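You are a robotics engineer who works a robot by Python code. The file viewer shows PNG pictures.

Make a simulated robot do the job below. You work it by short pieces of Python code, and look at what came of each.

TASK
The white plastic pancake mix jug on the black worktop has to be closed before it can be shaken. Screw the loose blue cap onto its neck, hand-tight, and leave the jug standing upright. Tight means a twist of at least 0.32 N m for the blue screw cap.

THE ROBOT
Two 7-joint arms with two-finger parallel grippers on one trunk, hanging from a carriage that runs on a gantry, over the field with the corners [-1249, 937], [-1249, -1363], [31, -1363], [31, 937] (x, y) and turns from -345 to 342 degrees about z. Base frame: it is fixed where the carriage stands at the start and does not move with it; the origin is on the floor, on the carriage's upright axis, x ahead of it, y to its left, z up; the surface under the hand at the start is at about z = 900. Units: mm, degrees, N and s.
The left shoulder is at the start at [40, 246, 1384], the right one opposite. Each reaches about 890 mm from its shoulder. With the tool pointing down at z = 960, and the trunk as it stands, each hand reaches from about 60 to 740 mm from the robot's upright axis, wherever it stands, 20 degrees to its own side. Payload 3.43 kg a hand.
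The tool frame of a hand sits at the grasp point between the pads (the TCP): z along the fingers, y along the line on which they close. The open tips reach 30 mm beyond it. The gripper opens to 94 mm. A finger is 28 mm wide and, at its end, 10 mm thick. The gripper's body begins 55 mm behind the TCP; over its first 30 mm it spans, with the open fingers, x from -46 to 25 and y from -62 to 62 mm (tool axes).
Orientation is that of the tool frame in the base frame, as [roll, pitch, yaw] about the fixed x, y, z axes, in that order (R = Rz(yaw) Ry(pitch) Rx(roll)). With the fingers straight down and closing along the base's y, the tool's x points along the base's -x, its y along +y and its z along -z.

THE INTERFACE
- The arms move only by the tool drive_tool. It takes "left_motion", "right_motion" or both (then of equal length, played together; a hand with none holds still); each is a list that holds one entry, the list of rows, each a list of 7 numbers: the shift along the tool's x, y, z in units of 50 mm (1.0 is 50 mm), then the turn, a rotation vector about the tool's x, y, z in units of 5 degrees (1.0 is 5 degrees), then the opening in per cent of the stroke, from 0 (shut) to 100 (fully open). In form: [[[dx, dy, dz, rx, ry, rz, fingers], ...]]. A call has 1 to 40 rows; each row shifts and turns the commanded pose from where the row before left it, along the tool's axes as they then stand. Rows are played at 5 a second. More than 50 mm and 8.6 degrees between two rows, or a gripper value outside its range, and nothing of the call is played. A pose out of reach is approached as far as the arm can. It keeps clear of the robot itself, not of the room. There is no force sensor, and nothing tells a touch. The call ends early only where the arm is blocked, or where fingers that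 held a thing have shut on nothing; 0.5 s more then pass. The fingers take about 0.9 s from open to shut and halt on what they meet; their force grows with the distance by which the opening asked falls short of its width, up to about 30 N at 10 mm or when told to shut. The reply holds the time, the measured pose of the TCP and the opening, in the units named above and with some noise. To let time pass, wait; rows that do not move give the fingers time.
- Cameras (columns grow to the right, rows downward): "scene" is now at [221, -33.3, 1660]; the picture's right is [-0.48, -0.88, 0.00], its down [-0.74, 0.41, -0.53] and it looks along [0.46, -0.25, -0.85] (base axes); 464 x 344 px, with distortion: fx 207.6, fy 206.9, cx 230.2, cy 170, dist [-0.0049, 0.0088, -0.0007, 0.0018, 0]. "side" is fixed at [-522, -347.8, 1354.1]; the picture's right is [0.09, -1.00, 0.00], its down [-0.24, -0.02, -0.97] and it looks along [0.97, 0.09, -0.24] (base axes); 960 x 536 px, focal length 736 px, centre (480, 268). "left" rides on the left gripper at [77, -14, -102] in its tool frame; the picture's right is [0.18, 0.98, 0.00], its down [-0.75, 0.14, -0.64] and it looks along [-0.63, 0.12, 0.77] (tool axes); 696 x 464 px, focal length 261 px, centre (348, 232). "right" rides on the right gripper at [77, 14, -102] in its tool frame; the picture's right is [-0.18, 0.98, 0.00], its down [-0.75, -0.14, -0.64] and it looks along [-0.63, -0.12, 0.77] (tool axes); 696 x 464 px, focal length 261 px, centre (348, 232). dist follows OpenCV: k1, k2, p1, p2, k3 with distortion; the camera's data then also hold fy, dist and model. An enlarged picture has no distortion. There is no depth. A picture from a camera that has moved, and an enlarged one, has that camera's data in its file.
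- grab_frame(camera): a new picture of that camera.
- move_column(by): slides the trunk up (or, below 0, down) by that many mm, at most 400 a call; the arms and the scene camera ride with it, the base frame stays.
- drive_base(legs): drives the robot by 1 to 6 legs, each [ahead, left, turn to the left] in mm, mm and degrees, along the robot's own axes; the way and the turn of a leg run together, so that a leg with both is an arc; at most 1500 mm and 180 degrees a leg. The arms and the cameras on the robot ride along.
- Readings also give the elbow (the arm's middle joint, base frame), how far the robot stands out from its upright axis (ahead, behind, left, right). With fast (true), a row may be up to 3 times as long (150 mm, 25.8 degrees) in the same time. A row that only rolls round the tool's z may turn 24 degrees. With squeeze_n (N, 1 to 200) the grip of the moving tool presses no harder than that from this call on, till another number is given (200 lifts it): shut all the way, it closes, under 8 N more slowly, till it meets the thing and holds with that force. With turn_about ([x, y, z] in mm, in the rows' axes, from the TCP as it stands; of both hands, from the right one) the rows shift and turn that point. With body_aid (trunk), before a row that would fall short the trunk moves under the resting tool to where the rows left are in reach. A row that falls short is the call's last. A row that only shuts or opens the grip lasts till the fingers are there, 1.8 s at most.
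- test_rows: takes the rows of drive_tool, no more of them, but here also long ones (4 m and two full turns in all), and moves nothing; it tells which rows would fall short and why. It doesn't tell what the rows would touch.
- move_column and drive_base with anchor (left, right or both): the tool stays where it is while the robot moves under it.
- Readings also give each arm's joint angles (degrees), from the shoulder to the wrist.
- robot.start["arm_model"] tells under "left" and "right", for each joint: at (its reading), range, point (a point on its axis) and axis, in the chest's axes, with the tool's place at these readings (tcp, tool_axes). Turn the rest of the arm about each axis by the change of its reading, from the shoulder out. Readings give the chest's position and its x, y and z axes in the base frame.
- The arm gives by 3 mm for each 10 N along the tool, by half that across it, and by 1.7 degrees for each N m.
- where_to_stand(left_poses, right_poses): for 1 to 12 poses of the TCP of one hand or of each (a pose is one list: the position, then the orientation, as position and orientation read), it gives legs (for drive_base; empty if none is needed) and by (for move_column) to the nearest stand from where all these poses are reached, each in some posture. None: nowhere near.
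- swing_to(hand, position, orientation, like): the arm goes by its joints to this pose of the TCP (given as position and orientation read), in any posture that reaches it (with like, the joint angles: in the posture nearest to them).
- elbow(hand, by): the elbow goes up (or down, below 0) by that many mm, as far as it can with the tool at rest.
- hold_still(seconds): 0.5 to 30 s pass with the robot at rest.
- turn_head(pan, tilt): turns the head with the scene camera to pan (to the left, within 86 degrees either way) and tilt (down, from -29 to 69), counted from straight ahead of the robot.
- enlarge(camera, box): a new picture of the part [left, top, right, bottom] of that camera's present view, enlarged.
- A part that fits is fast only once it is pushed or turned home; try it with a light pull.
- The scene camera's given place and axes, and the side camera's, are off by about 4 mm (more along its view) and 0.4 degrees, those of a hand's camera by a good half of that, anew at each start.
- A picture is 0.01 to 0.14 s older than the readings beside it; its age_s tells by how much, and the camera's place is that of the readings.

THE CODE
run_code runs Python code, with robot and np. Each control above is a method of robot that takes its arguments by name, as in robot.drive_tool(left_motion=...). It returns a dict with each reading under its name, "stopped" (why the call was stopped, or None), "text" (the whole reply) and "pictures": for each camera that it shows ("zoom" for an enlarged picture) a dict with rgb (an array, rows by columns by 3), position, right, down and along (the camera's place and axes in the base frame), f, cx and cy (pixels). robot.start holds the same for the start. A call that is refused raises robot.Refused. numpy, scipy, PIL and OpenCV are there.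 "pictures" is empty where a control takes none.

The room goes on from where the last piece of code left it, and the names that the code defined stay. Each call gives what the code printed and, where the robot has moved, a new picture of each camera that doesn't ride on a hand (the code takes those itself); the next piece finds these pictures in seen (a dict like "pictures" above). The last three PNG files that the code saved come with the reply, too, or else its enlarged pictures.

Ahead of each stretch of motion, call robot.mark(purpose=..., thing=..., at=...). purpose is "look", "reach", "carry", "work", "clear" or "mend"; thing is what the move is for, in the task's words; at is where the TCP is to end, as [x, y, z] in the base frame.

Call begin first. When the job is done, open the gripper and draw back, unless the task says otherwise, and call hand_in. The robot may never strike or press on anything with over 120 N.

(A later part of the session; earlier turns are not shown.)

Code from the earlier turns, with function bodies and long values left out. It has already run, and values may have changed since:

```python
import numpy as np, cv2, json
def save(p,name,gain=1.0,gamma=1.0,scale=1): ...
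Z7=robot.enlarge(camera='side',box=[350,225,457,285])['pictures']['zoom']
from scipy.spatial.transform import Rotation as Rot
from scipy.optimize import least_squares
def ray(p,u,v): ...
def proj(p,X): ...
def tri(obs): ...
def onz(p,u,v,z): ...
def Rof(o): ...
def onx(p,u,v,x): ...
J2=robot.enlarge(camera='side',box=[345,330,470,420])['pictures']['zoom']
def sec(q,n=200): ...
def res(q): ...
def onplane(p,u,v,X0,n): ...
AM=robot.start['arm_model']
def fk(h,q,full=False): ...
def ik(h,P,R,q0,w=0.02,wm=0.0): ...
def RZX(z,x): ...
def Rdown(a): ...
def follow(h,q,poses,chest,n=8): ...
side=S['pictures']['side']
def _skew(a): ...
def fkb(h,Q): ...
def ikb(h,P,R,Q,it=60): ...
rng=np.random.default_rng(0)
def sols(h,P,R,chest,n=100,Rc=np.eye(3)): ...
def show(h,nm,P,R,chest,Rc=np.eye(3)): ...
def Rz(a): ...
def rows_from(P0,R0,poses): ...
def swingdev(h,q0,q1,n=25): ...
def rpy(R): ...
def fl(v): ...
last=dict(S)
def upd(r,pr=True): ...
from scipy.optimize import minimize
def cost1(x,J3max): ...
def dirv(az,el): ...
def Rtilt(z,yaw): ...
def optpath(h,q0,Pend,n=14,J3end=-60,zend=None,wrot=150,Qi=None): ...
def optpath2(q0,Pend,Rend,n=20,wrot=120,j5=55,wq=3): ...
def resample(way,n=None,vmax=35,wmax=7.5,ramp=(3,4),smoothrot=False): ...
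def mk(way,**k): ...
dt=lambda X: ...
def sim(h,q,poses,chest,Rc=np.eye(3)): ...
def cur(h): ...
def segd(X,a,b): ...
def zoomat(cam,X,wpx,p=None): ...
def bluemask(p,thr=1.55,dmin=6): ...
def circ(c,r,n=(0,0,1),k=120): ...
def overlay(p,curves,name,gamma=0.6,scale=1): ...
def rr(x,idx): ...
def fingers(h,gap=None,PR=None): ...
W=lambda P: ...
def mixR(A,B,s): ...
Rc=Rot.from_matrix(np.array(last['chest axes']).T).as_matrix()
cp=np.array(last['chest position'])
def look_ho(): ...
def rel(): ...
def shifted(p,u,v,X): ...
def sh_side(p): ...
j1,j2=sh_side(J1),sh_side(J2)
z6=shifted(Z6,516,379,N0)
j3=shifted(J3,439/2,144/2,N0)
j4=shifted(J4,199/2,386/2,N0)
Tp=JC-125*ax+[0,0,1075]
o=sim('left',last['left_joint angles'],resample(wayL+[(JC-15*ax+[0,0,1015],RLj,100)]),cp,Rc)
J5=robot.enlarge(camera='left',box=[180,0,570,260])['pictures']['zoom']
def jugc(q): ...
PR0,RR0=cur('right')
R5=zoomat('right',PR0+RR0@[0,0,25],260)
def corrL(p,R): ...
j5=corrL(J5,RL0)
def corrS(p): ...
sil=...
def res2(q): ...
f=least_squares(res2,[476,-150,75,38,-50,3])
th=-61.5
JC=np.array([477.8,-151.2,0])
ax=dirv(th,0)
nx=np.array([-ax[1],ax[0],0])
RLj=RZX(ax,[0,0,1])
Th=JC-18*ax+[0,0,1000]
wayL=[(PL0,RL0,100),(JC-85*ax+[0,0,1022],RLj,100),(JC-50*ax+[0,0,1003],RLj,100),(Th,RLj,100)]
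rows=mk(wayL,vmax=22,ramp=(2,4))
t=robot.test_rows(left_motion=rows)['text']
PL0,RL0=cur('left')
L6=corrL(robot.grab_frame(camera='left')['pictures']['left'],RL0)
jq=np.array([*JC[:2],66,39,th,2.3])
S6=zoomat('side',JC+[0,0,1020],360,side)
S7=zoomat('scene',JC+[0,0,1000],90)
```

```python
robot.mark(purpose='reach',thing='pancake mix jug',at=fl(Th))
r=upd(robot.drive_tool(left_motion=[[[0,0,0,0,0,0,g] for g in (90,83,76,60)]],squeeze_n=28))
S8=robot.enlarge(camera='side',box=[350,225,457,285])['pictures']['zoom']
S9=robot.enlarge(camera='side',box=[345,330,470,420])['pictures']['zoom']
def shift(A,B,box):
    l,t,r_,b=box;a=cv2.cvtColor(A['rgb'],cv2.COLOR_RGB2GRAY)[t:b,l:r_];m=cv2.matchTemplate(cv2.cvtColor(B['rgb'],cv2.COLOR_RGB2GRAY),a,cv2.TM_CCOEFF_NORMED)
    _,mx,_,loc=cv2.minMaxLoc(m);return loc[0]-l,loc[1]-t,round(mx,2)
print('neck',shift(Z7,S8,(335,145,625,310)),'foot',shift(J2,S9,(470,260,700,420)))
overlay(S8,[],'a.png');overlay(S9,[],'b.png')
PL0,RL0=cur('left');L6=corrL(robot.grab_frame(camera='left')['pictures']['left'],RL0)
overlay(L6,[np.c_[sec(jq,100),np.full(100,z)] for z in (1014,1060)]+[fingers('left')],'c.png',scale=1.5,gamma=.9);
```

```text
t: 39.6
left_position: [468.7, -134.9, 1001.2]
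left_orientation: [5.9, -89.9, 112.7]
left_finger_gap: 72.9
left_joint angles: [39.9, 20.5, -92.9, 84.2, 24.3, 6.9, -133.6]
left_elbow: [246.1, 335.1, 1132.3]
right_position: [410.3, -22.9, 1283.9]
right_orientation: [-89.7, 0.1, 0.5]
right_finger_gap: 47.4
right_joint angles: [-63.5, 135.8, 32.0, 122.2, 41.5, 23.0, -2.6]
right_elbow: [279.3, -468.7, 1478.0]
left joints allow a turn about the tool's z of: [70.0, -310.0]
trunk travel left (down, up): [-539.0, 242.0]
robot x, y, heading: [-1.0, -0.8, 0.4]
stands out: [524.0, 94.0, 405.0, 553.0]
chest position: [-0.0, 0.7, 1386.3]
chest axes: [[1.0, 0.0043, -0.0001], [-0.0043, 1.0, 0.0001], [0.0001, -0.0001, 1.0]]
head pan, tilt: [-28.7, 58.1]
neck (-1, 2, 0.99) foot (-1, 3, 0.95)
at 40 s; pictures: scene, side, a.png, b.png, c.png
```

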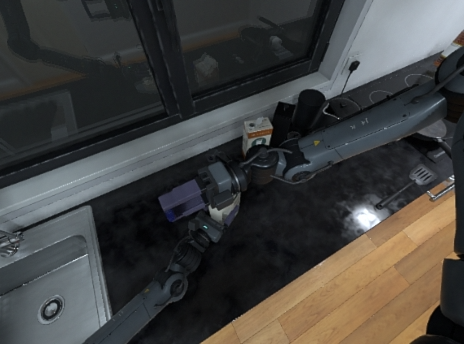

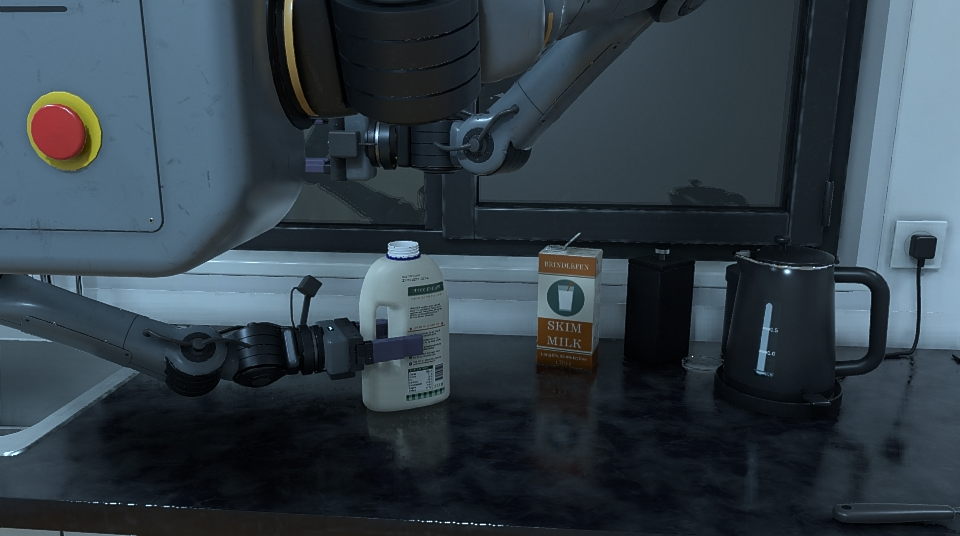

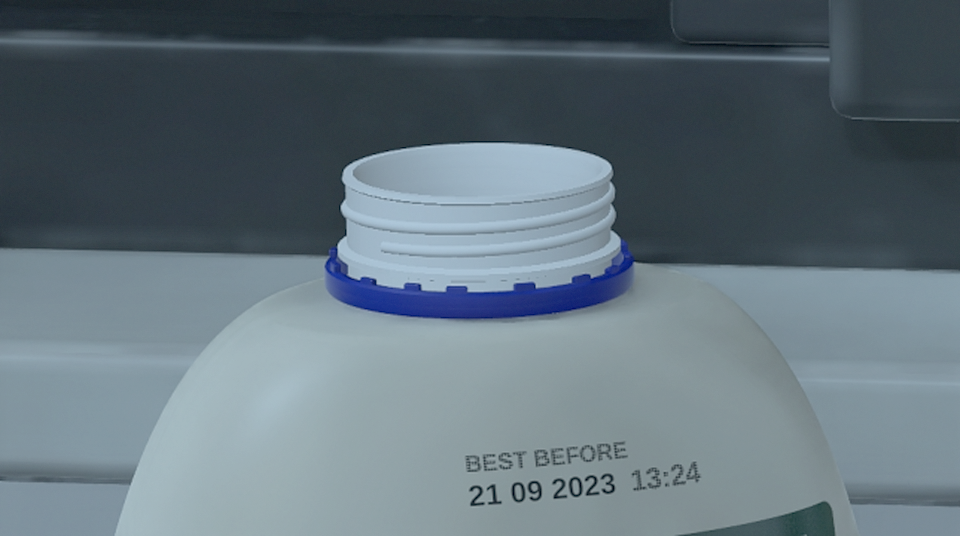

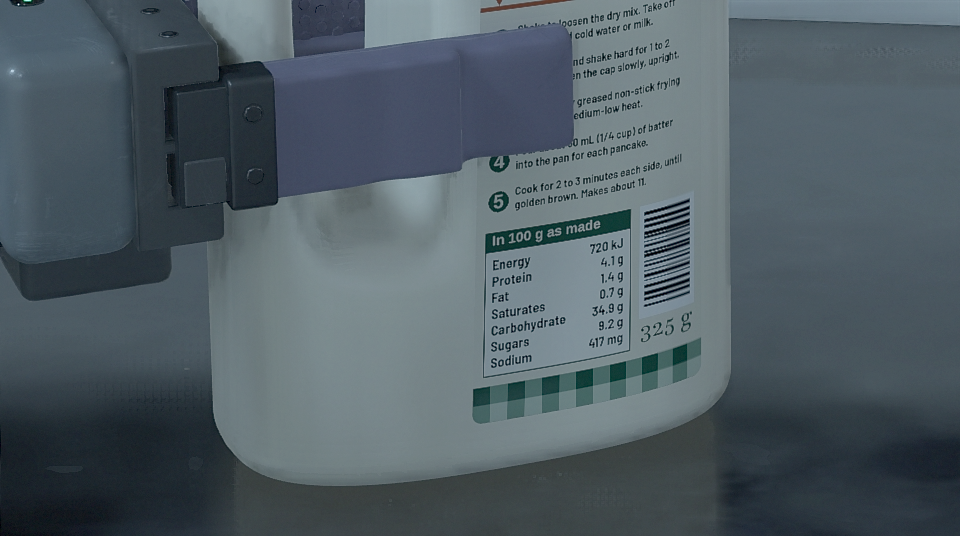

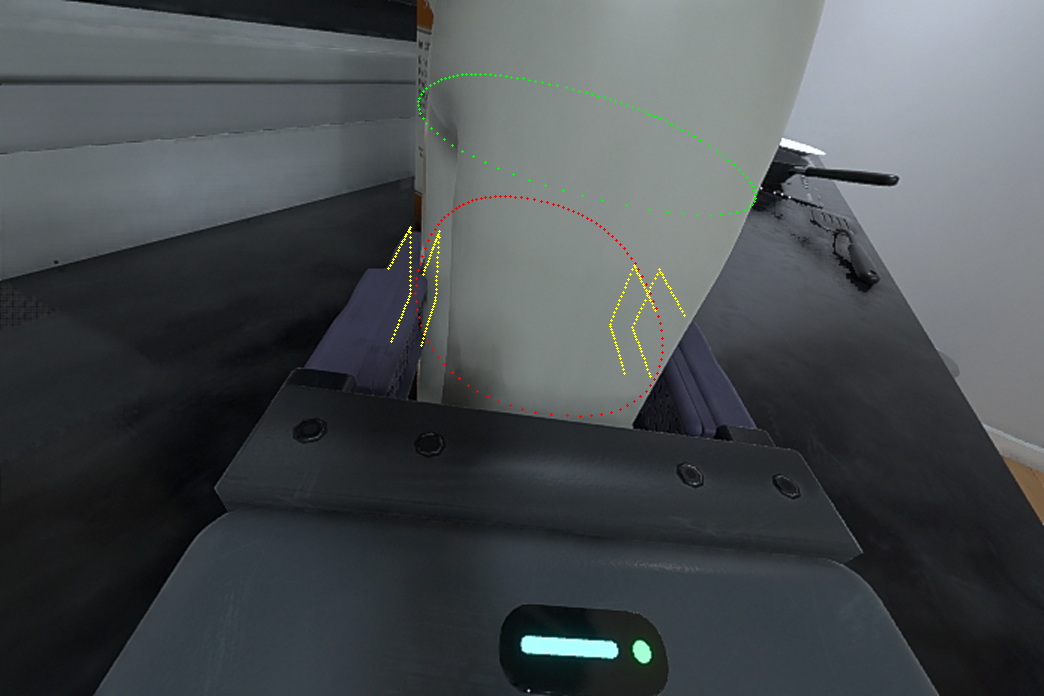

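```python
cp=np.array(last['chest position']);Rc=Rot.from_matrix(np.array(last['chest axes']).T).as_matrix()
N=np.array([476.8,-151,1136.5]);q0=np.array(last['right_joint angles']);rgR=np.array(AM['right']['range'])
Tn=N+[0,0,75]
def cost2(x):
    Q=np.linspace(q0,np.r_[x,-120],13);p,R,pts,_=fkb('right',Q);p=p@Rc.T+cp;z=R[:,:,2]
    L=np.linalg.norm(np.diff(p,axis=0),axis=1).sum()+np.linalg.norm(p[-1]-Tn)
    A=np.linalg.norm(np.diff(z,axis=0),axis=1).sum()+np.arccos(np.clip(-z[-1,2],-1,1))
    return L+100*A+10*max(0,1235-p[:,2].min())+0.05*abs(x-[126,26,-125,107,-64,26]).sum()
best=[]
for k in range(8):
    x0=np.array([rng.uniform(0,110),60,0,120,0,25]);x0[2]=-x0[0]-15
    b=[(a+8,c-8) for a,c in rgR[:6]];b[1]=(0,68)
    f=minimize(cost2,x0,method='SLSQP',bounds=b,options=dict(maxiter=150));best.append((f.fun,f.x))
best.sort(key=lambda t:t[0])
for c,x in best[:3]:
    q1=np.r_[x,-120];dv,sk,p,pts=swingdev('right',q0,q1,9);print(round(c),x.round(0),dv,sk,fk('right',q1)[1][:,2]);print((p@Rc.T+cp).round(0).T);print((pts[:,3]+cp).round(0).T)
```

```text
543 [-18.  68.  15. 136. -30.  14.] 47.93159570583628 0.0 [ 0.47  0.86 -0.21]
[[ 411.  435.  449.  455.  454.  448.  438.  426.  412.]
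 [ -22.  -67. -110. -148. -179. -200. -210. -208. -196.]
 [1284. 1283. 1282. 1279. 1275. 1269. 1261. 1254. 1250.]]
[[ 280.  239.  196.  154.  115.   82.   56.   39.   32.]
 [-470. -505. -535. -558. -574. -583. -584. -577. -563.]
 [1476. 1479. 1473. 1456. 1430. 1395. 1355. 1310. 1263.]]
544 [-17.  68.  16. 136. -32.  15.] 47.46882571022768 0.0 [ 0.46  0.86 -0.22]
[[ 411.  435.  449.  455.  454.  448.  437.  425.  411.]
 [ -22.  -66. -109. -148. -179. -200. -210. -208. -197.]
 [1284. 1283. 1283. 1282. 1278. 1273. 1267. 1260. 1256.]]
[[ 280.  239.  196.  154.  115.   82.   57.   41.   34.]
 [-470. -505. -535. -558. -574. -583. -584. -577. -563.]
 [1476. 1480. 1474. 1457. 1431. 1396. 1355. 1310. 1264.]]
545 [-15.  68.  15. 136. -34.  15.] 46.53455682423336 0.0 [ 0.47  0.85 -0.23]
[[ 411.  435.  450.  457.  456.  450.  440.  428.  414.]
 [ -22.  -67. -110. -149. -180. -201. -211. -209. -197.]
 [1284. 1284. 1285. 1284. 1282. 1277. 1271. 1265. 1261.]]
[[ 280.  238.  195.  153.  114.   82.   58.   43.   39.]
 [-470. -505. -535. -558. -574. -583. -584. -577. -563.]
 [1476. 1481. 1475. 1458. 1432. 1397. 1356. 1310. 1263.]]
at 40 s; pictures: none, as the robot has not moved
```

```python
q1=np.array([-4,60,0,131,-44,14,-150.])
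dv,sk,p,pts=swingdev('right',q0,q1,9);print(dv,sk);print((p@Rc.T+cp).round(0).T)
pp,RR,_,_=fkb('right',np.linspace(q0,q1,9));print(RR[:,:,0].T)
print([round(min(np.linalg.norm(Rc@(pp[k]+RR[k]@v)+cp-N) for v in ([0,35,30],[0,-35,30],[0,50,-55],[0,-50,-55],[-46,0,-70],[100,14,-110],[-45,0,-190]))) for k in range(9)])
P1,R1=fk('right',q1);P1=Rc@P1+cp;R1=Rot.from_matrix(Rc@R1).as_matrix()
for yaw in (150,160,170):
    o=sim('right',q1,resample([(P1,R1,0),(N+[-15,-8,95],mixR(R1,Rdown(yaw),.75),0),(N+[0,0,55],Rdown(yaw),0)]),cp,Rc)
    print(yaw,len(o),max(x[2] for x in o));print(np.array([x[0] for x in o[::3]+[o[-1]]]).round(0))
```

```text
92.77272859526417 0.0
[[ 411.  444.  463.  469.  465.  455.  441.  424.  406.]
 [ -22.  -81. -138. -186. -220. -235. -230. -206. -168.]
 [1284. 1275. 1267. 1257. 1242. 1226. 1209. 1198. 1193.]]
[[ 1.    0.95  0.82  0.66  0.5   0.34  0.15 -0.07 -0.34]
 [ 0.   -0.12 -0.15 -0.09  0.01  0.15  0.28  0.37  0.41]
 [-0.    0.3   0.56  0.75  0.87  0.93  0.95  0.92  0.85]]
[139, 102, 102, 98, 108, 102, 90, 74, 71]
150 16 0.36024647557183076
[[  -2.   61.   -1.  131.  -45.   14. -150.]
 [  25.   62.  -16.  127.  -61.   14. -149.]
 [  55.   54.  -34.  119.  -84.   13. -154.]
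 [  91.   51.  -74.  112.  -83.   17. -160.]
 [ 108.   38.  -98.  106.  -83.   17. -166.]
 [ 109.   32. -103.  104.  -84.   15. -169.]
 [ 109.   32. -103.  104.  -84.   15. -169.]]
160 16 0.4745840680181699
[[  -2.   61.   -1.  131.  -45.   14. -150.]
 [  26.   62.  -17.  126.  -61.   16. -151.]
 [  56.   54.  -36.  117.  -84.   14. -160.]
 [  92.   50.  -75.  111.  -83.   19. -168.]
 [ 124.   34. -119.  108.  -66.   26. -171.]
 [ 129.   24. -130.  108.  -59.   26. -171.]
 [ 129.   24. -130.  108.  -59.   26. -171.]]
170 17 5.734716153446528
[[  -2.   61.   -1.  131.  -45.   14. -150.]
 [  24.   63.  -16.  126.  -60.   17. -153.]
 [  52.   54.  -32.  117.  -83.   16. -164.]
 [  94.   53.  -79.  112.  -77.   23. -172.]
 [ 138.   30. -139.  111.  -44.   35. -171.]
 [ 139.   15. -146.  111.  -38.   32. -172.]
 [ 139.   14. -146.  111.  -38.   32. -172.]]
at 40 s; pictures: none, as the robot has not moved
```

```python
q1=np.array([0,64,3,132,-35,15,-150.])
dv,sk,p,pts=swingdev('right',q0,q1,9);print(dv,sk);print((p@Rc.T+cp).round(0).T)
pp,RR,_,_=fkb('right',np.linspace(q0,q1,9))
cl=[round(min(np.linalg.norm(Rc@(pp[k]+RR[k]@v)+cp-N) for v in ([0,35,30],[0,-35,30],[0,50,-55],[0,-50,-55],[-46,0,-70],[100,14,-110],[-45,0,-190]))) for k in range(9)];print(cl)
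P1,R1=fk('right',q1);P1=Rc@P1+cp;R1=Rot.from_matrix(Rc@R1).as_matrix()
o=sim('right',q1,resample([(P1,R1,0),(N+[-10,-4,100],mixR(R1,Rdown(148),.7),0),(N+[0,0,55],Rdown(148),0)]),cp,Rc)
print(max(x[2] for x in o),max(x[0][1] for x in o),o[-1][0])
assert min(cl)>85 and P1[2]>1245 and max(x[0][1] for x in o)<75
robot.mark(purpose='carry',thing='blue cap',at=fl(P1))
try: r=upd(robot.swing_to(hand='right',position=fl(P1),orientation=rpy(R1),like=fl(q1)))
except robot.Refused as e: print('refused',e)
```

```text
54.459497230814776 0.7960854934846111
[[ 411.  443.  463.  472.  472.  467.  459.  449.  437.]
 [ -22.  -76. -128. -174. -207. -224. -225. -210. -180.]
 [1284. 1286. 1289. 1290. 1288. 1282. 1276. 1272. 1273.]]
[139, 112, 127, 132, 146, 148, 136, 125, 122]
0.13674901798311048 67.40194651905014 [ 109.3    32.08 -103.12  104.02  -83.47   15.14 -166.81]
t: 43.8
left_position: [469.1, -135.0, 1001.1]
left_orientation: [-2.2, -89.9, 120.5]
left_finger_gap: 72.9
left_joint angles: [39.8, 20.5, -92.8, 84.1, 24.4, 6.9, -133.6]
left_elbow: [246.1, 335.1, 1132.3]
right_position: [436.6, -181.1, 1272.8]
right_orientation: [104.5, -49.7, 142.3]
right_finger_gap: 47.4
right_joint angles: [1.2, 79.2, -8.5, 132.7, -15.9, 16.4, -145.7]
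right_elbow: [76.6, -579.0, 1316.3]
trunk travel left (down, up): [-539.0, 242.0]
robot x, y, heading: [-1.0, -0.8, 0.4]
stands out: [525.0, 94.0, 405.0, 656.0]
chest position: [-0.0, 0.7, 1386.2]
chest axes: [[1.0, 0.0043, 0.0], [-0.0043, 1.0, 0.0], [0.0, 0.0, 1.0]]
head pan, tilt: [-28.7, 58.1]
at 44 s; pictures: scene, side
```

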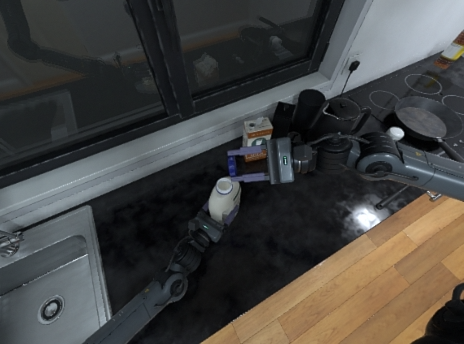

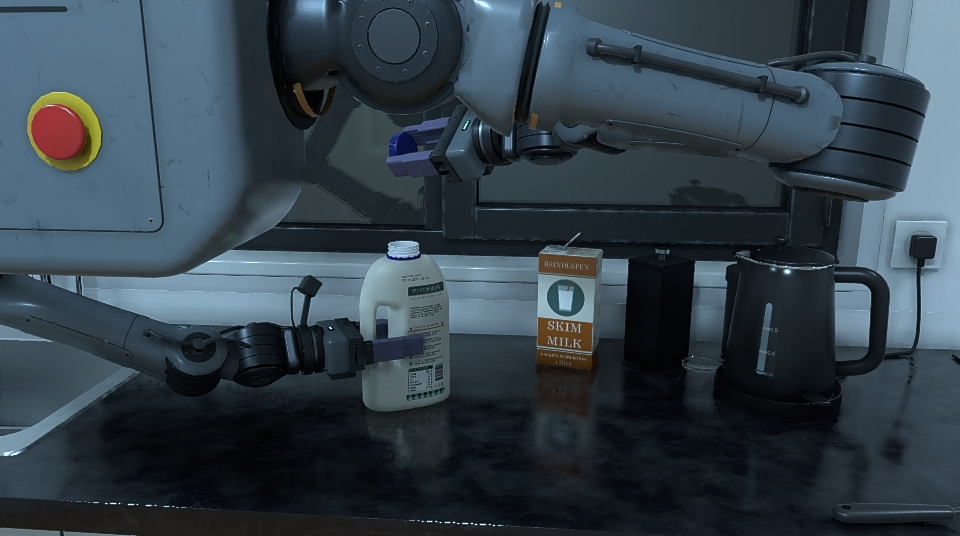

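```python
N1=zoomat('scene',N,78);
PR0,RR0=cur('right');YAW0=150;RN=Rdown(YAW0);T=N+[0,0,54]
wayR=[(PR0,RR0,0),(N+[-10,-2,105],mixR(RR0,RN,.6),0),(N+[0,0,72],mixR(RR0,RN,.96),0),(T,RN,0)]
o=sim('right',last['right_joint angles'],resample(wayR),cp,Rc);print(max(x[2] for x in o),max(x[0][1] for x in o),o[-1][0])
rows=mk(wayR,vmax=18,wmax=7)
t=robot.test_rows(right_motion=rows)['text'];print(t)
t2=robot.test_rows(right_motion=[rows[0]+[[0,0,.55,0,0,0,0]]+[[0,0,0.01,0,0,8,0]]*8])['text'];print(t2)
assert 'every row' in t
robot.mark(purpose='carry',thing='blue cap',at=fl(T))
r=upd(robot.drive_tool(right_motion=rows))
def look_neck():
    P,R=cur('right')
    A=robot.enlarge(camera='side',box=[323,190,483,280])['pictures']['zoom']
    B=zoomat('right',P+R@[0,0,42],220);Cc=zoomat('scene',N+[0,0,10],78)
    cc=[circ(P+R@[0,0,18.5],24,R[:,2]),circ(P+R@[0,0,31.5],24,R[:,2]),circ(N,21),circ(N-[0,0,17],24)]
    overlay(A,cc,'a.png');overlay(B,cc,'b.png',scale=1.5,gamma=.8);overlay(Cc,cc,'c.png',scale=2)
    return A,B,Cc,dict(last)
K1=look_neck()
```

```text
0.13214504468022154 78.67714087009203 [ 109.08   32.1  -103.01  104.01  -83.5    14.96 -168.82]
18 rows; max 9.1 mm 6.5 deg
every row is in reach
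every row is in reach
t: 47.6
left_position: [469.1, -135.0, 1001.1]
left_orientation: [1.9, -89.8, 116.6]
left_finger_gap: 72.9
left_joint angles: [39.8, 20.5, -92.8, 84.1, 24.4, 7.0, -133.6]
left_elbow: [245.8, 336.1, 1132.7]
right_position: [476.2, -151.2, 1190.9]
right_orientation: [179.9, -0.1, 150.2]
right_finger_gap: 47.4
right_joint angles: [112.3, 31.3, -107.3, 104.5, -80.0, 17.1, -168.2]
right_elbow: [327.0, -396.3, 1492.2]
right joints allow a turn about the tool's z of: [340.0, -10.0]
trunk travel left (down, up): [-539.0, 242.0]
robot x, y, heading: [-1.0, -0.8, 0.4]
stands out: [525.0, 94.0, 405.0, 470.0]
chest position: [0.1, 0.7, 1386.2]
chest axes: [[1.0, 0.0043, 0.0001], [-0.0043, 1.0, 0.0001], [-0.0001, -0.0001, 1.0]]
head pan, tilt: [-28.7, 58.1]
at 48 s; pictures: scene, side, a.png, b.png, c.png
```

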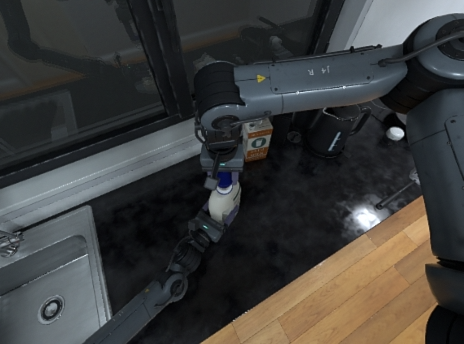

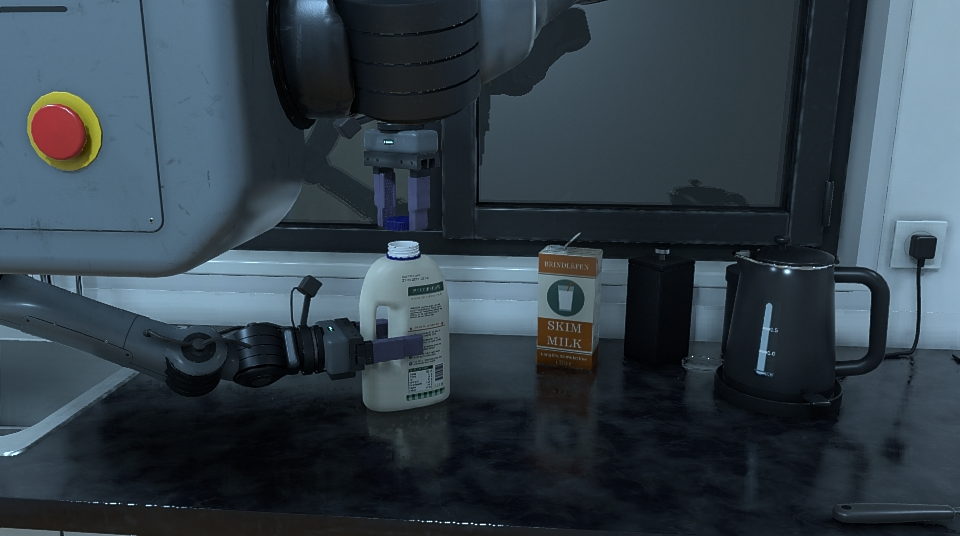

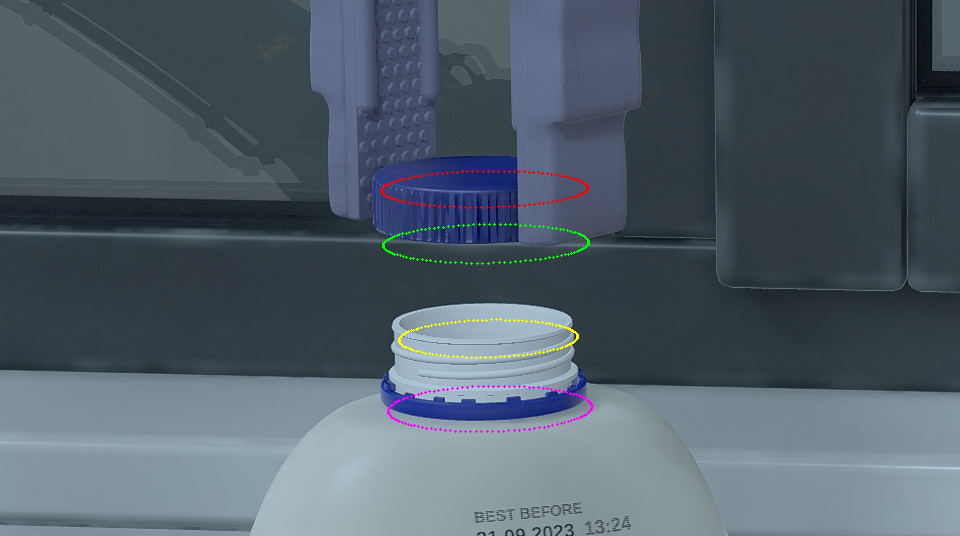

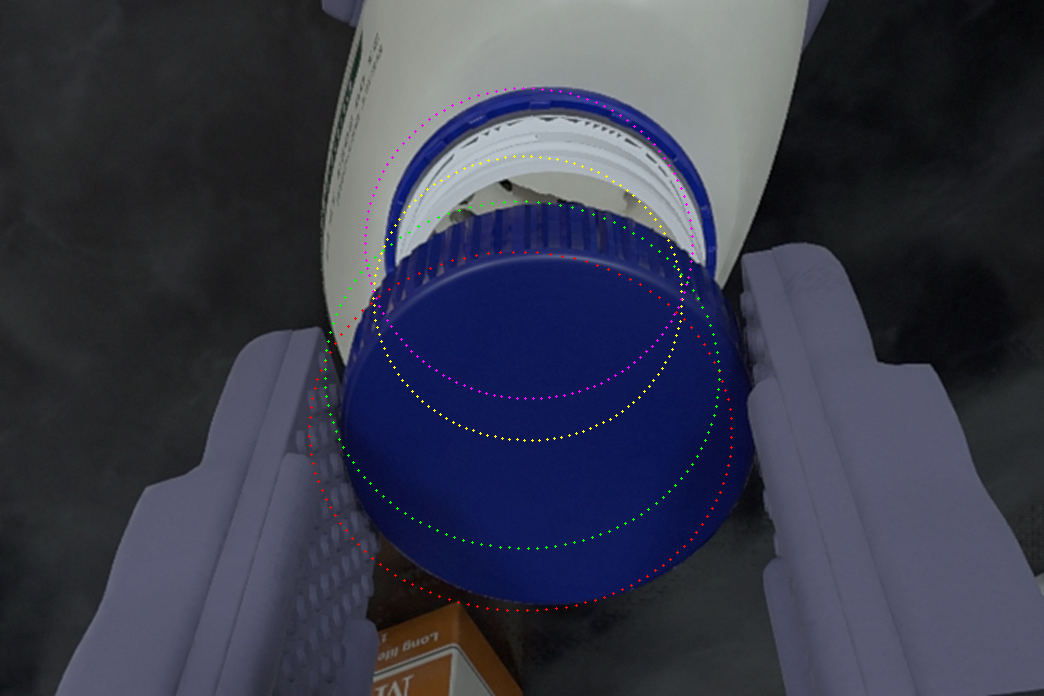

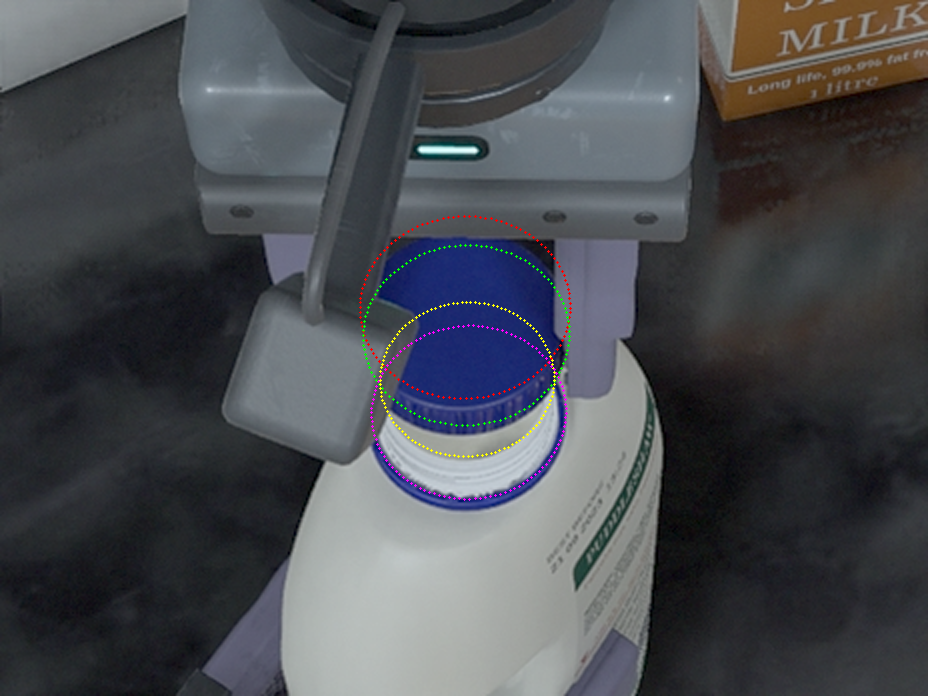

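```python
PR0,RR0=cur('right')
T=PR0+[0.5,0,-30.5];CMD=T.copy()
rows=mk([(PR0,RR0,0),(PR0+[0.5,0,-15],RN,0),(T,RN,0)],n=8,ramp=(1,6))
robot.mark(purpose='carry',thing='blue cap',at=fl(T))
r=upd(robot.drive_tool(right_motion=rows))
K2=look_neck()
print('cmd',T,'finger shift px',shift(K1[0],K2[0],(515,60,645,225)),'jug',shift(K1[0],K2[0],(460,490,620,530)),'px/mm',K1[0]['f']/((N-side['position'])@side['along'])*0.98)
overlay(K2[0],[],'a.png');
```

```text
8 rows; max 6.8 mm 0.1 deg
t: 49.3
left_position: [469.0, -134.9, 1001.1]
left_orientation: [6.9, -89.8, 111.6]
left_finger_gap: 72.9
left_joint angles: [39.8, 20.5, -92.8, 84.2, 24.4, 6.9, -133.6]
left_elbow: [246.2, 338.0, 1132.5]
right_position: [477.4, -150.8, 1162.2]
right_orientation: [179.9, 0.3, 149.6]
right_finger_gap: 47.4
right_joint angles: [117.4, 28.4, -119.6, 106.1, -68.3, 18.4, -164.4]
right_elbow: [324.5, -385.3, 1513.3]
right joints allow a turn about the tool's z of: [340.0, -10.0]
trunk travel left (down, up): [-539.0, 242.0]
robot x, y, heading: [-1.0, -0.8, 0.4]
stands out: [525.0, 94.0, 405.0, 460.0]
chest position: [0.1, 0.6, 1386.0]
chest axes: [[1.0, 0.0043, 0.0001], [-0.0043, 1.0, 0.0], [-0.0001, 0.0, 1.0]]
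head pan, tilt: [-28.7, 58.1]
cmd [ 476.7 -151.2 1160.4] finger shift px (4, 122, 0.96) jug (0, 0, 0.97) px/mm 4.151559548441282
at 49 s; pictures: scene, side, b.png, c.png, a.png
```

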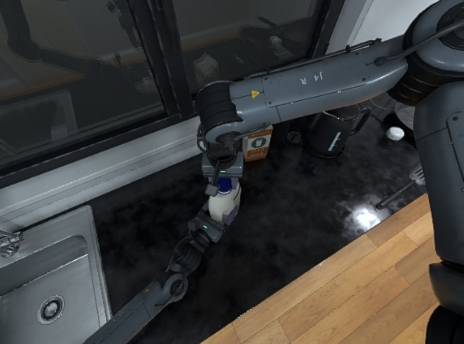

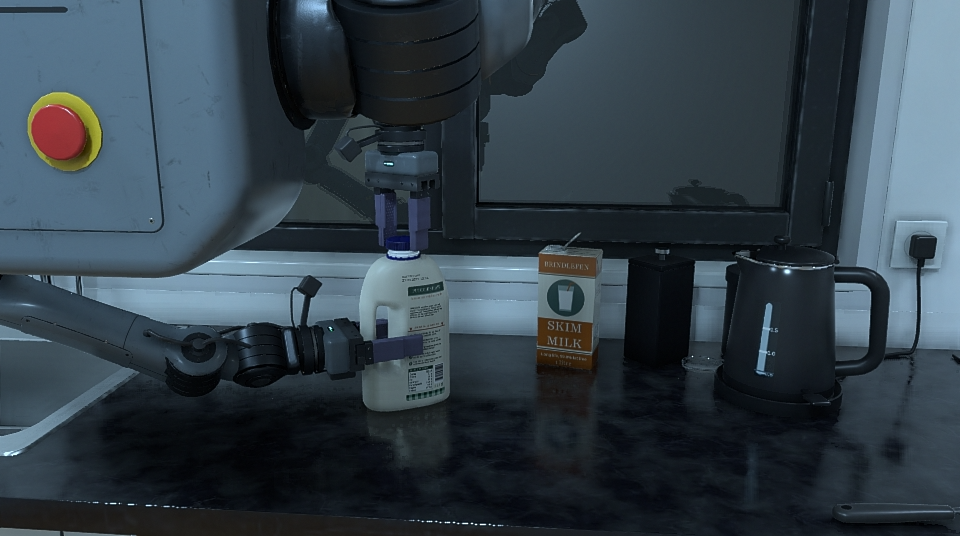

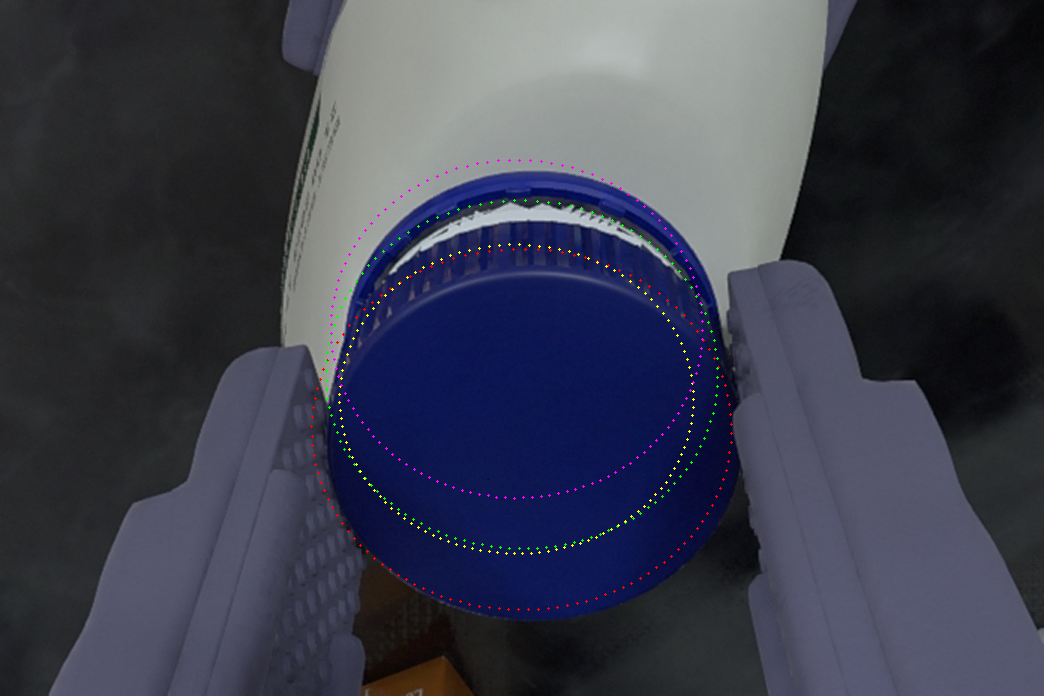

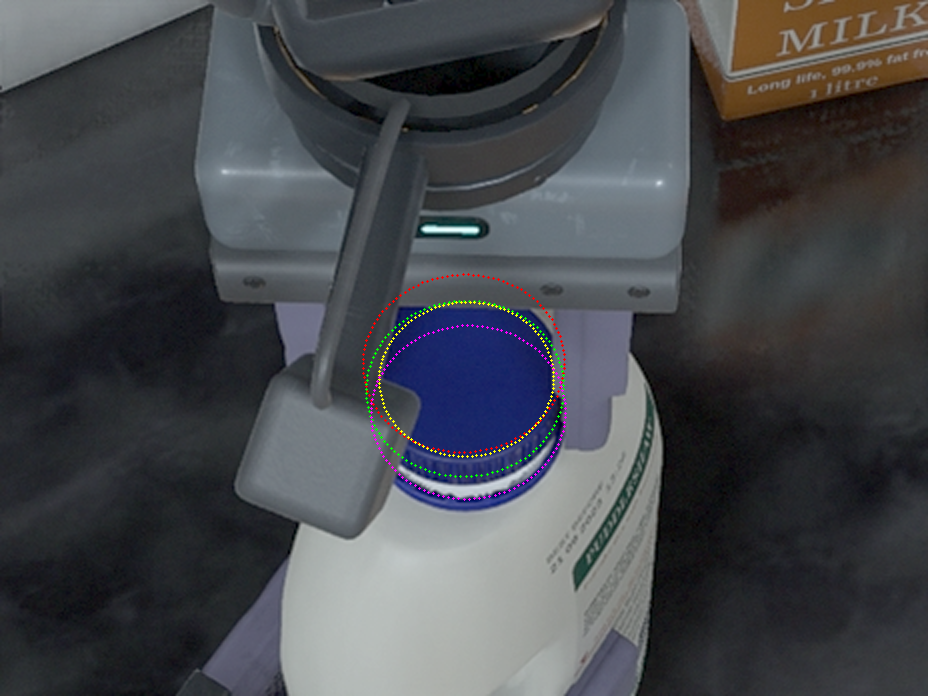

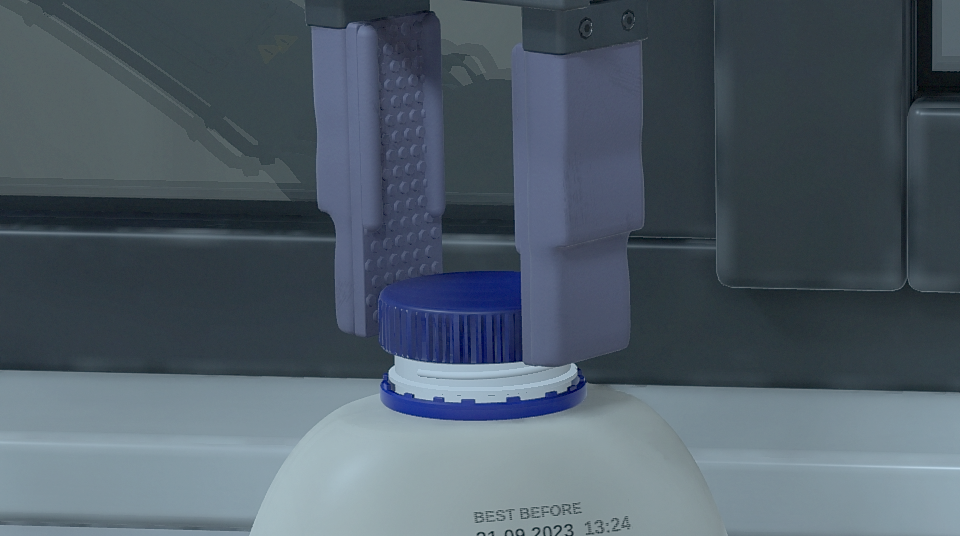

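```python
def gray(p): return cv2.cvtColor(p['rgb'],cv2.COLOR_RGB2GRAY)
def leftview(): return robot.enlarge(camera='left',box=[490,85,664,201])['pictures']['zoom']
def leftrot(A,B):
    a,b=gray(A),gray(B);b=np.clip(b.astype(float)*a.mean()/b.mean(),0,255).astype(np.uint8)
    mask=np.zeros_like(a);mask[:, 150:]=255
    p0=cv2.goodFeaturesToTrack(a,60,0.03,8,mask=mask);p1,st,_=cv2.calcOpticalFlowPyrLK(a,b,p0,None,winSize=(25,25))
    az=lambda u,v:np.degrees(np.arctan2(*ray(A,u,v)[1][1::-1]));el=lambda u,v:np.degrees(np.arcsin(ray(A,u,v)[1][2]))
    d=np.array([[az(*x[0])-az(*y[0]),el(*x[0])-el(*y[0])] for x,y,s in zip(p0,p1,st) if s])
    return np.median(d,0).round(3)
LV0=leftview()
yaw_cmd=YAW0;z_cmd=1160.4;PITCH=4.2
def state(tag=''):
    P,R=cur('right');y=last['right_orientation'][2];lag=(y-yaw_cmd+180)%360-180
    A=robot.enlarge(camera='side',box=[323,190,483,280])['pictures']['zoom']
    print(tag,'turned',YAW0-yaw_cmd,'pos',P,'rp',last['right_orientation'][:2],'lag',round(lag,2),'z-zcmd',round(P[2]-z_cmd,1),'gaps',last['right_finger_gap'],last['left_finger_gap'],'J7',last['right_joint angles'][6],'left rot',leftrot(LV0,leftview()),'jug px',shift(K1[0],A,(460,490,620,530)),last['stopped'])
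    return A
def turn(deg,step=14,pitch=None,ramp=(1.5,2)):
    global yaw_cmd,z_cmd
    pitch=PITCH if pitch is None else pitch
    n=max(1,int(np.ceil(deg/step+sum(ramp)/2)));k=np.arange(n)+.5;v=np.minimum(1,np.minimum(k/max(ramp[0],1e-6),(n-k)/max(ramp[1],1e-6)));v=v/v.sum()*deg
    rows=[[[0,0,float(a/360*pitch/50),0,0,float(a/5),0] for a in v]]
    robot.mark(purpose='work',thing='blue cap',at=[float(N[0]),float(N[1]),float(z_cmd-deg/360*pitch)])
    r=upd(robot.drive_tool(right_motion=rows,**({'fast':True} if v.max()>8.5 and pitch else {})),False)
    yaw_cmd-=deg;z_cmd-=deg/360*pitch
    return r
state('start')
r=turn(150);A=state();print(r['text'])
overlay(A,[],'a.png');overlay(LV0,[],'c.png')
def rview(): return robot.enlarge(camera='right',box=[240,110,460,257])['pictures']['zoom']
RV1=rview();overlay(RV1,[],'b.png');
```

```text
start turned 0 pos [ 477.4 -150.8 1162.2] rp [179.9, 0.3] lag -0.4 z-zcmd 1.8 gaps 47.4 72.9 J7 -164.4 left rot [0. 0.] jug px (0, 0, 0.97) None
 turned 150 pos [ 478.1 -151.1 1160.6] rp [179.9, -0.1] lag -0.2 z-zcmd 1.9 gaps 47.3 72.9 J7 -15.1 left rot [-0.06 -0.05] jug px (-1, 0, 0.92) None
t: 52.3
left_position: [469.1, -134.9, 1001.1]
left_orientation: [-8.1, -89.8, 126.6]
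left_finger_gap: 72.9
left_joint angles: [39.9, 20.6, -92.9, 84.3, 24.3, 6.9, -133.6]
left_elbow: [249.7, 339.8, 1130.6]
right_position: [478.1, -151.1, 1160.6]
right_orientation: [179.9, -0.1, -0.2]
right_finger_gap: 47.3
right_joint angles: [115.9, 28.9, -117.6, 105.7, -70.2, 17.7, -15.1]
right_elbow: [326.2, -381.0, 1507.3]
right joints allow a turn about the tool's z of: [190.0, -160.0]
trunk travel left (down, up): [-539.0, 242.0]
robot x, y, heading: [-1.0, -0.8, 0.5]
stands out: [581.0, 94.0, 405.0, 462.0]
chest position: [0.1, -0.6, 1385.3]
chest axes: [[1.0, 0.0044, 0.0003], [-0.0044, 1.0, 0.0], [-0.0003, 0.0, 1.0]]
head pan, tilt: [-28.7, 58.1]
at 52 s; pictures: scene, side, a.png, c.png, b.png
```

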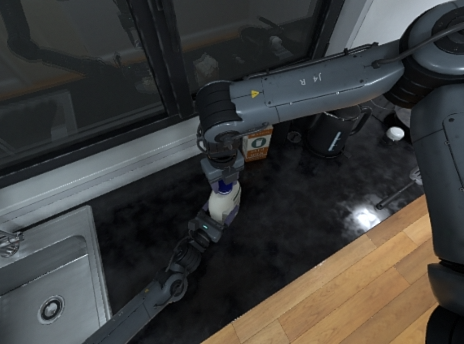

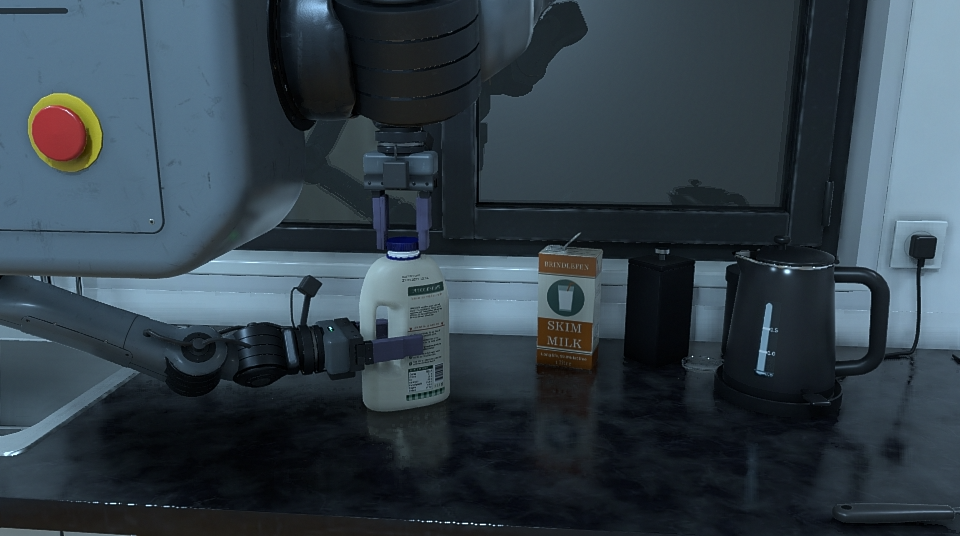

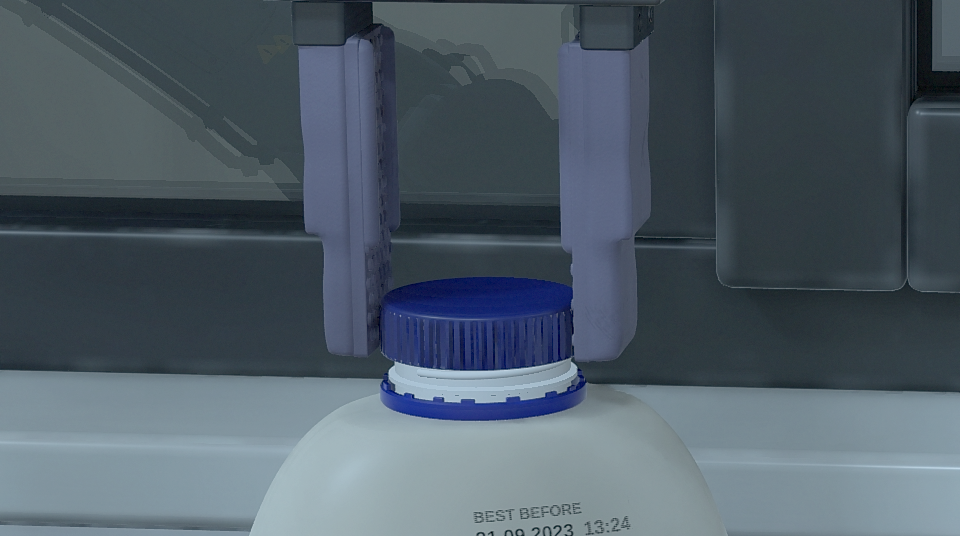

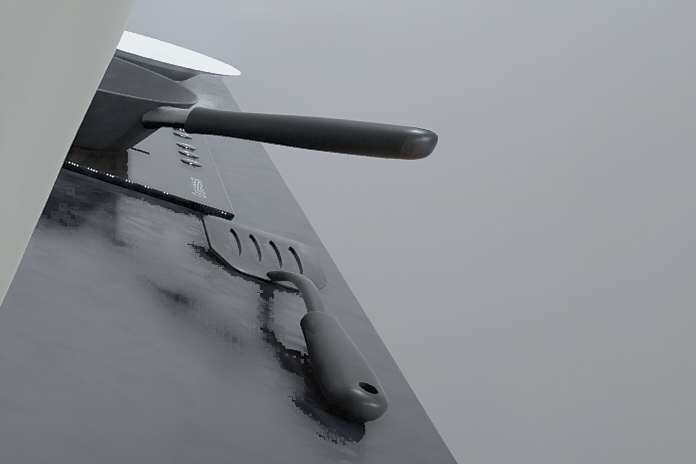

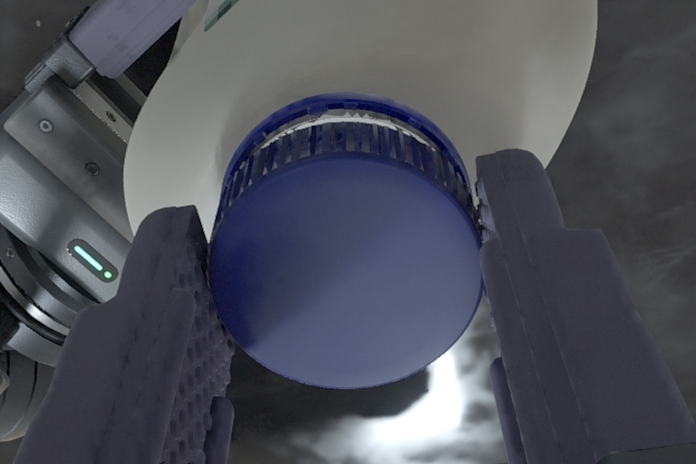

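```python
PITCH=4.0
r=turn(180,step=16,pitch=3.4);A=state()
overlay(A,[],'a.png');RV2=rview();overlay(RV2,[],'b.png');
```

```text
turned 330 pos [ 478.8 -151.  1158.3] rp [179.8, 0.0] lag -0.1 z-zcmd 1.3 gaps 47.3 72.9 J7 163.2 left rot [-0.08 -0.04] jug px (0, 0, 0.96) None
at 55 s; pictures: scene, side, a.png, b.png
```

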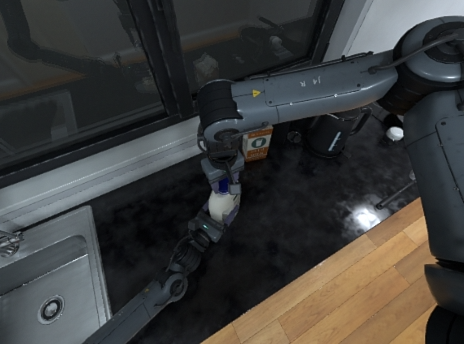

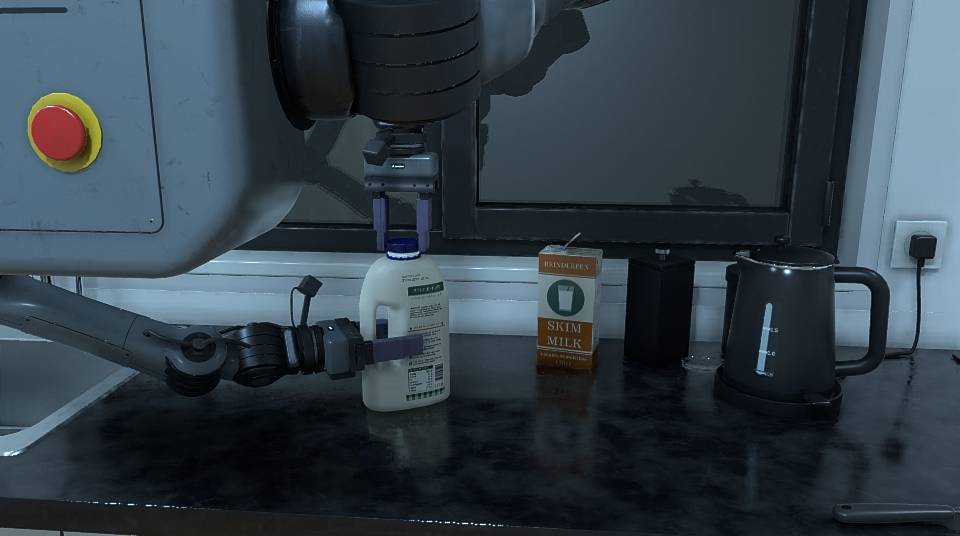

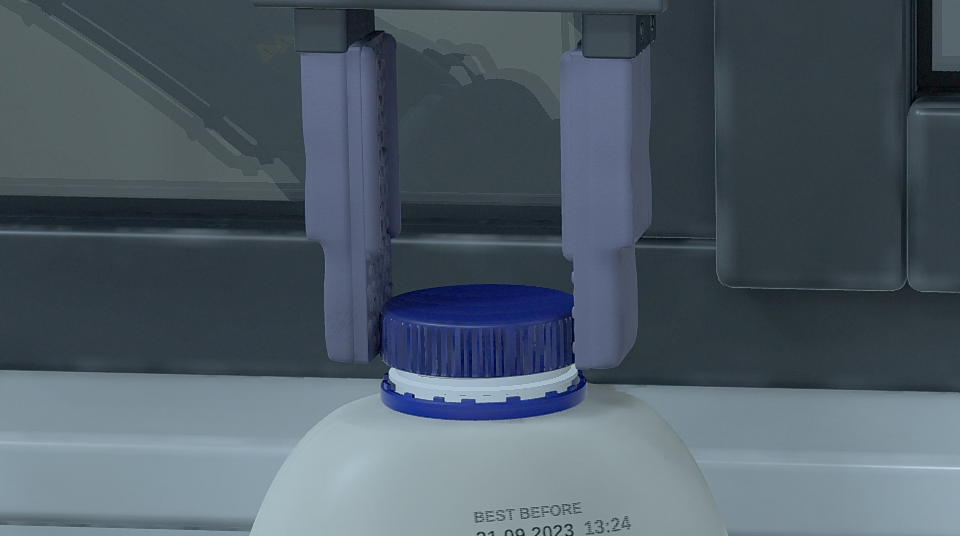

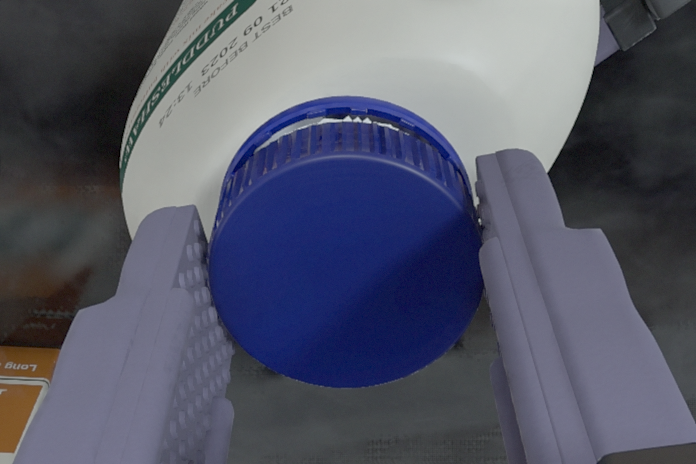

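```python
back=[8,18]+[23.5]*12+[13,4]
rows=[[[0,0,-1.8/50,0,0,0,68.],[0,0,0,0,0,0,68.],[0,0,0,0,0,0,68.],[0,0,0,0,0,0,68.]]]
rows=[[[0,0,-1.8/50,0,0,0,0.],[0,0,0,0,0,0,68.]]+[[0,0,0,0,0,-a/5,68.] for a in back]+[[0,0,0,0,0,0,0.]]]
print(sum(back),robot.test_rows(right_motion=rows)['text'])
z_cmd+=1.8
robot.mark(purpose='work',thing='blue cap',at=[float(N[0]),float(N[1]),float(z_cmd)])
r=upd(robot.drive_tool(right_motion=rows),False);yaw_cmd+=sum(back)
A=state('regrip');overlay(A,[],'a.png');RV3=rview();overlay(RV3,[],'b.png');
```

```text
325.0 every row is in reach
regrip turned 5.0 pos [ 477.7 -149.5 1157.8] rp [179.8, 0.2] lag -0.2 z-zcmd -1.0 gaps 47.3 72.9 J7 -155.8 left rot [-0.04 -0.06] jug px (0, 0, 0.84) None
at 61 s; pictures: scene, side, a.png, b.png
```

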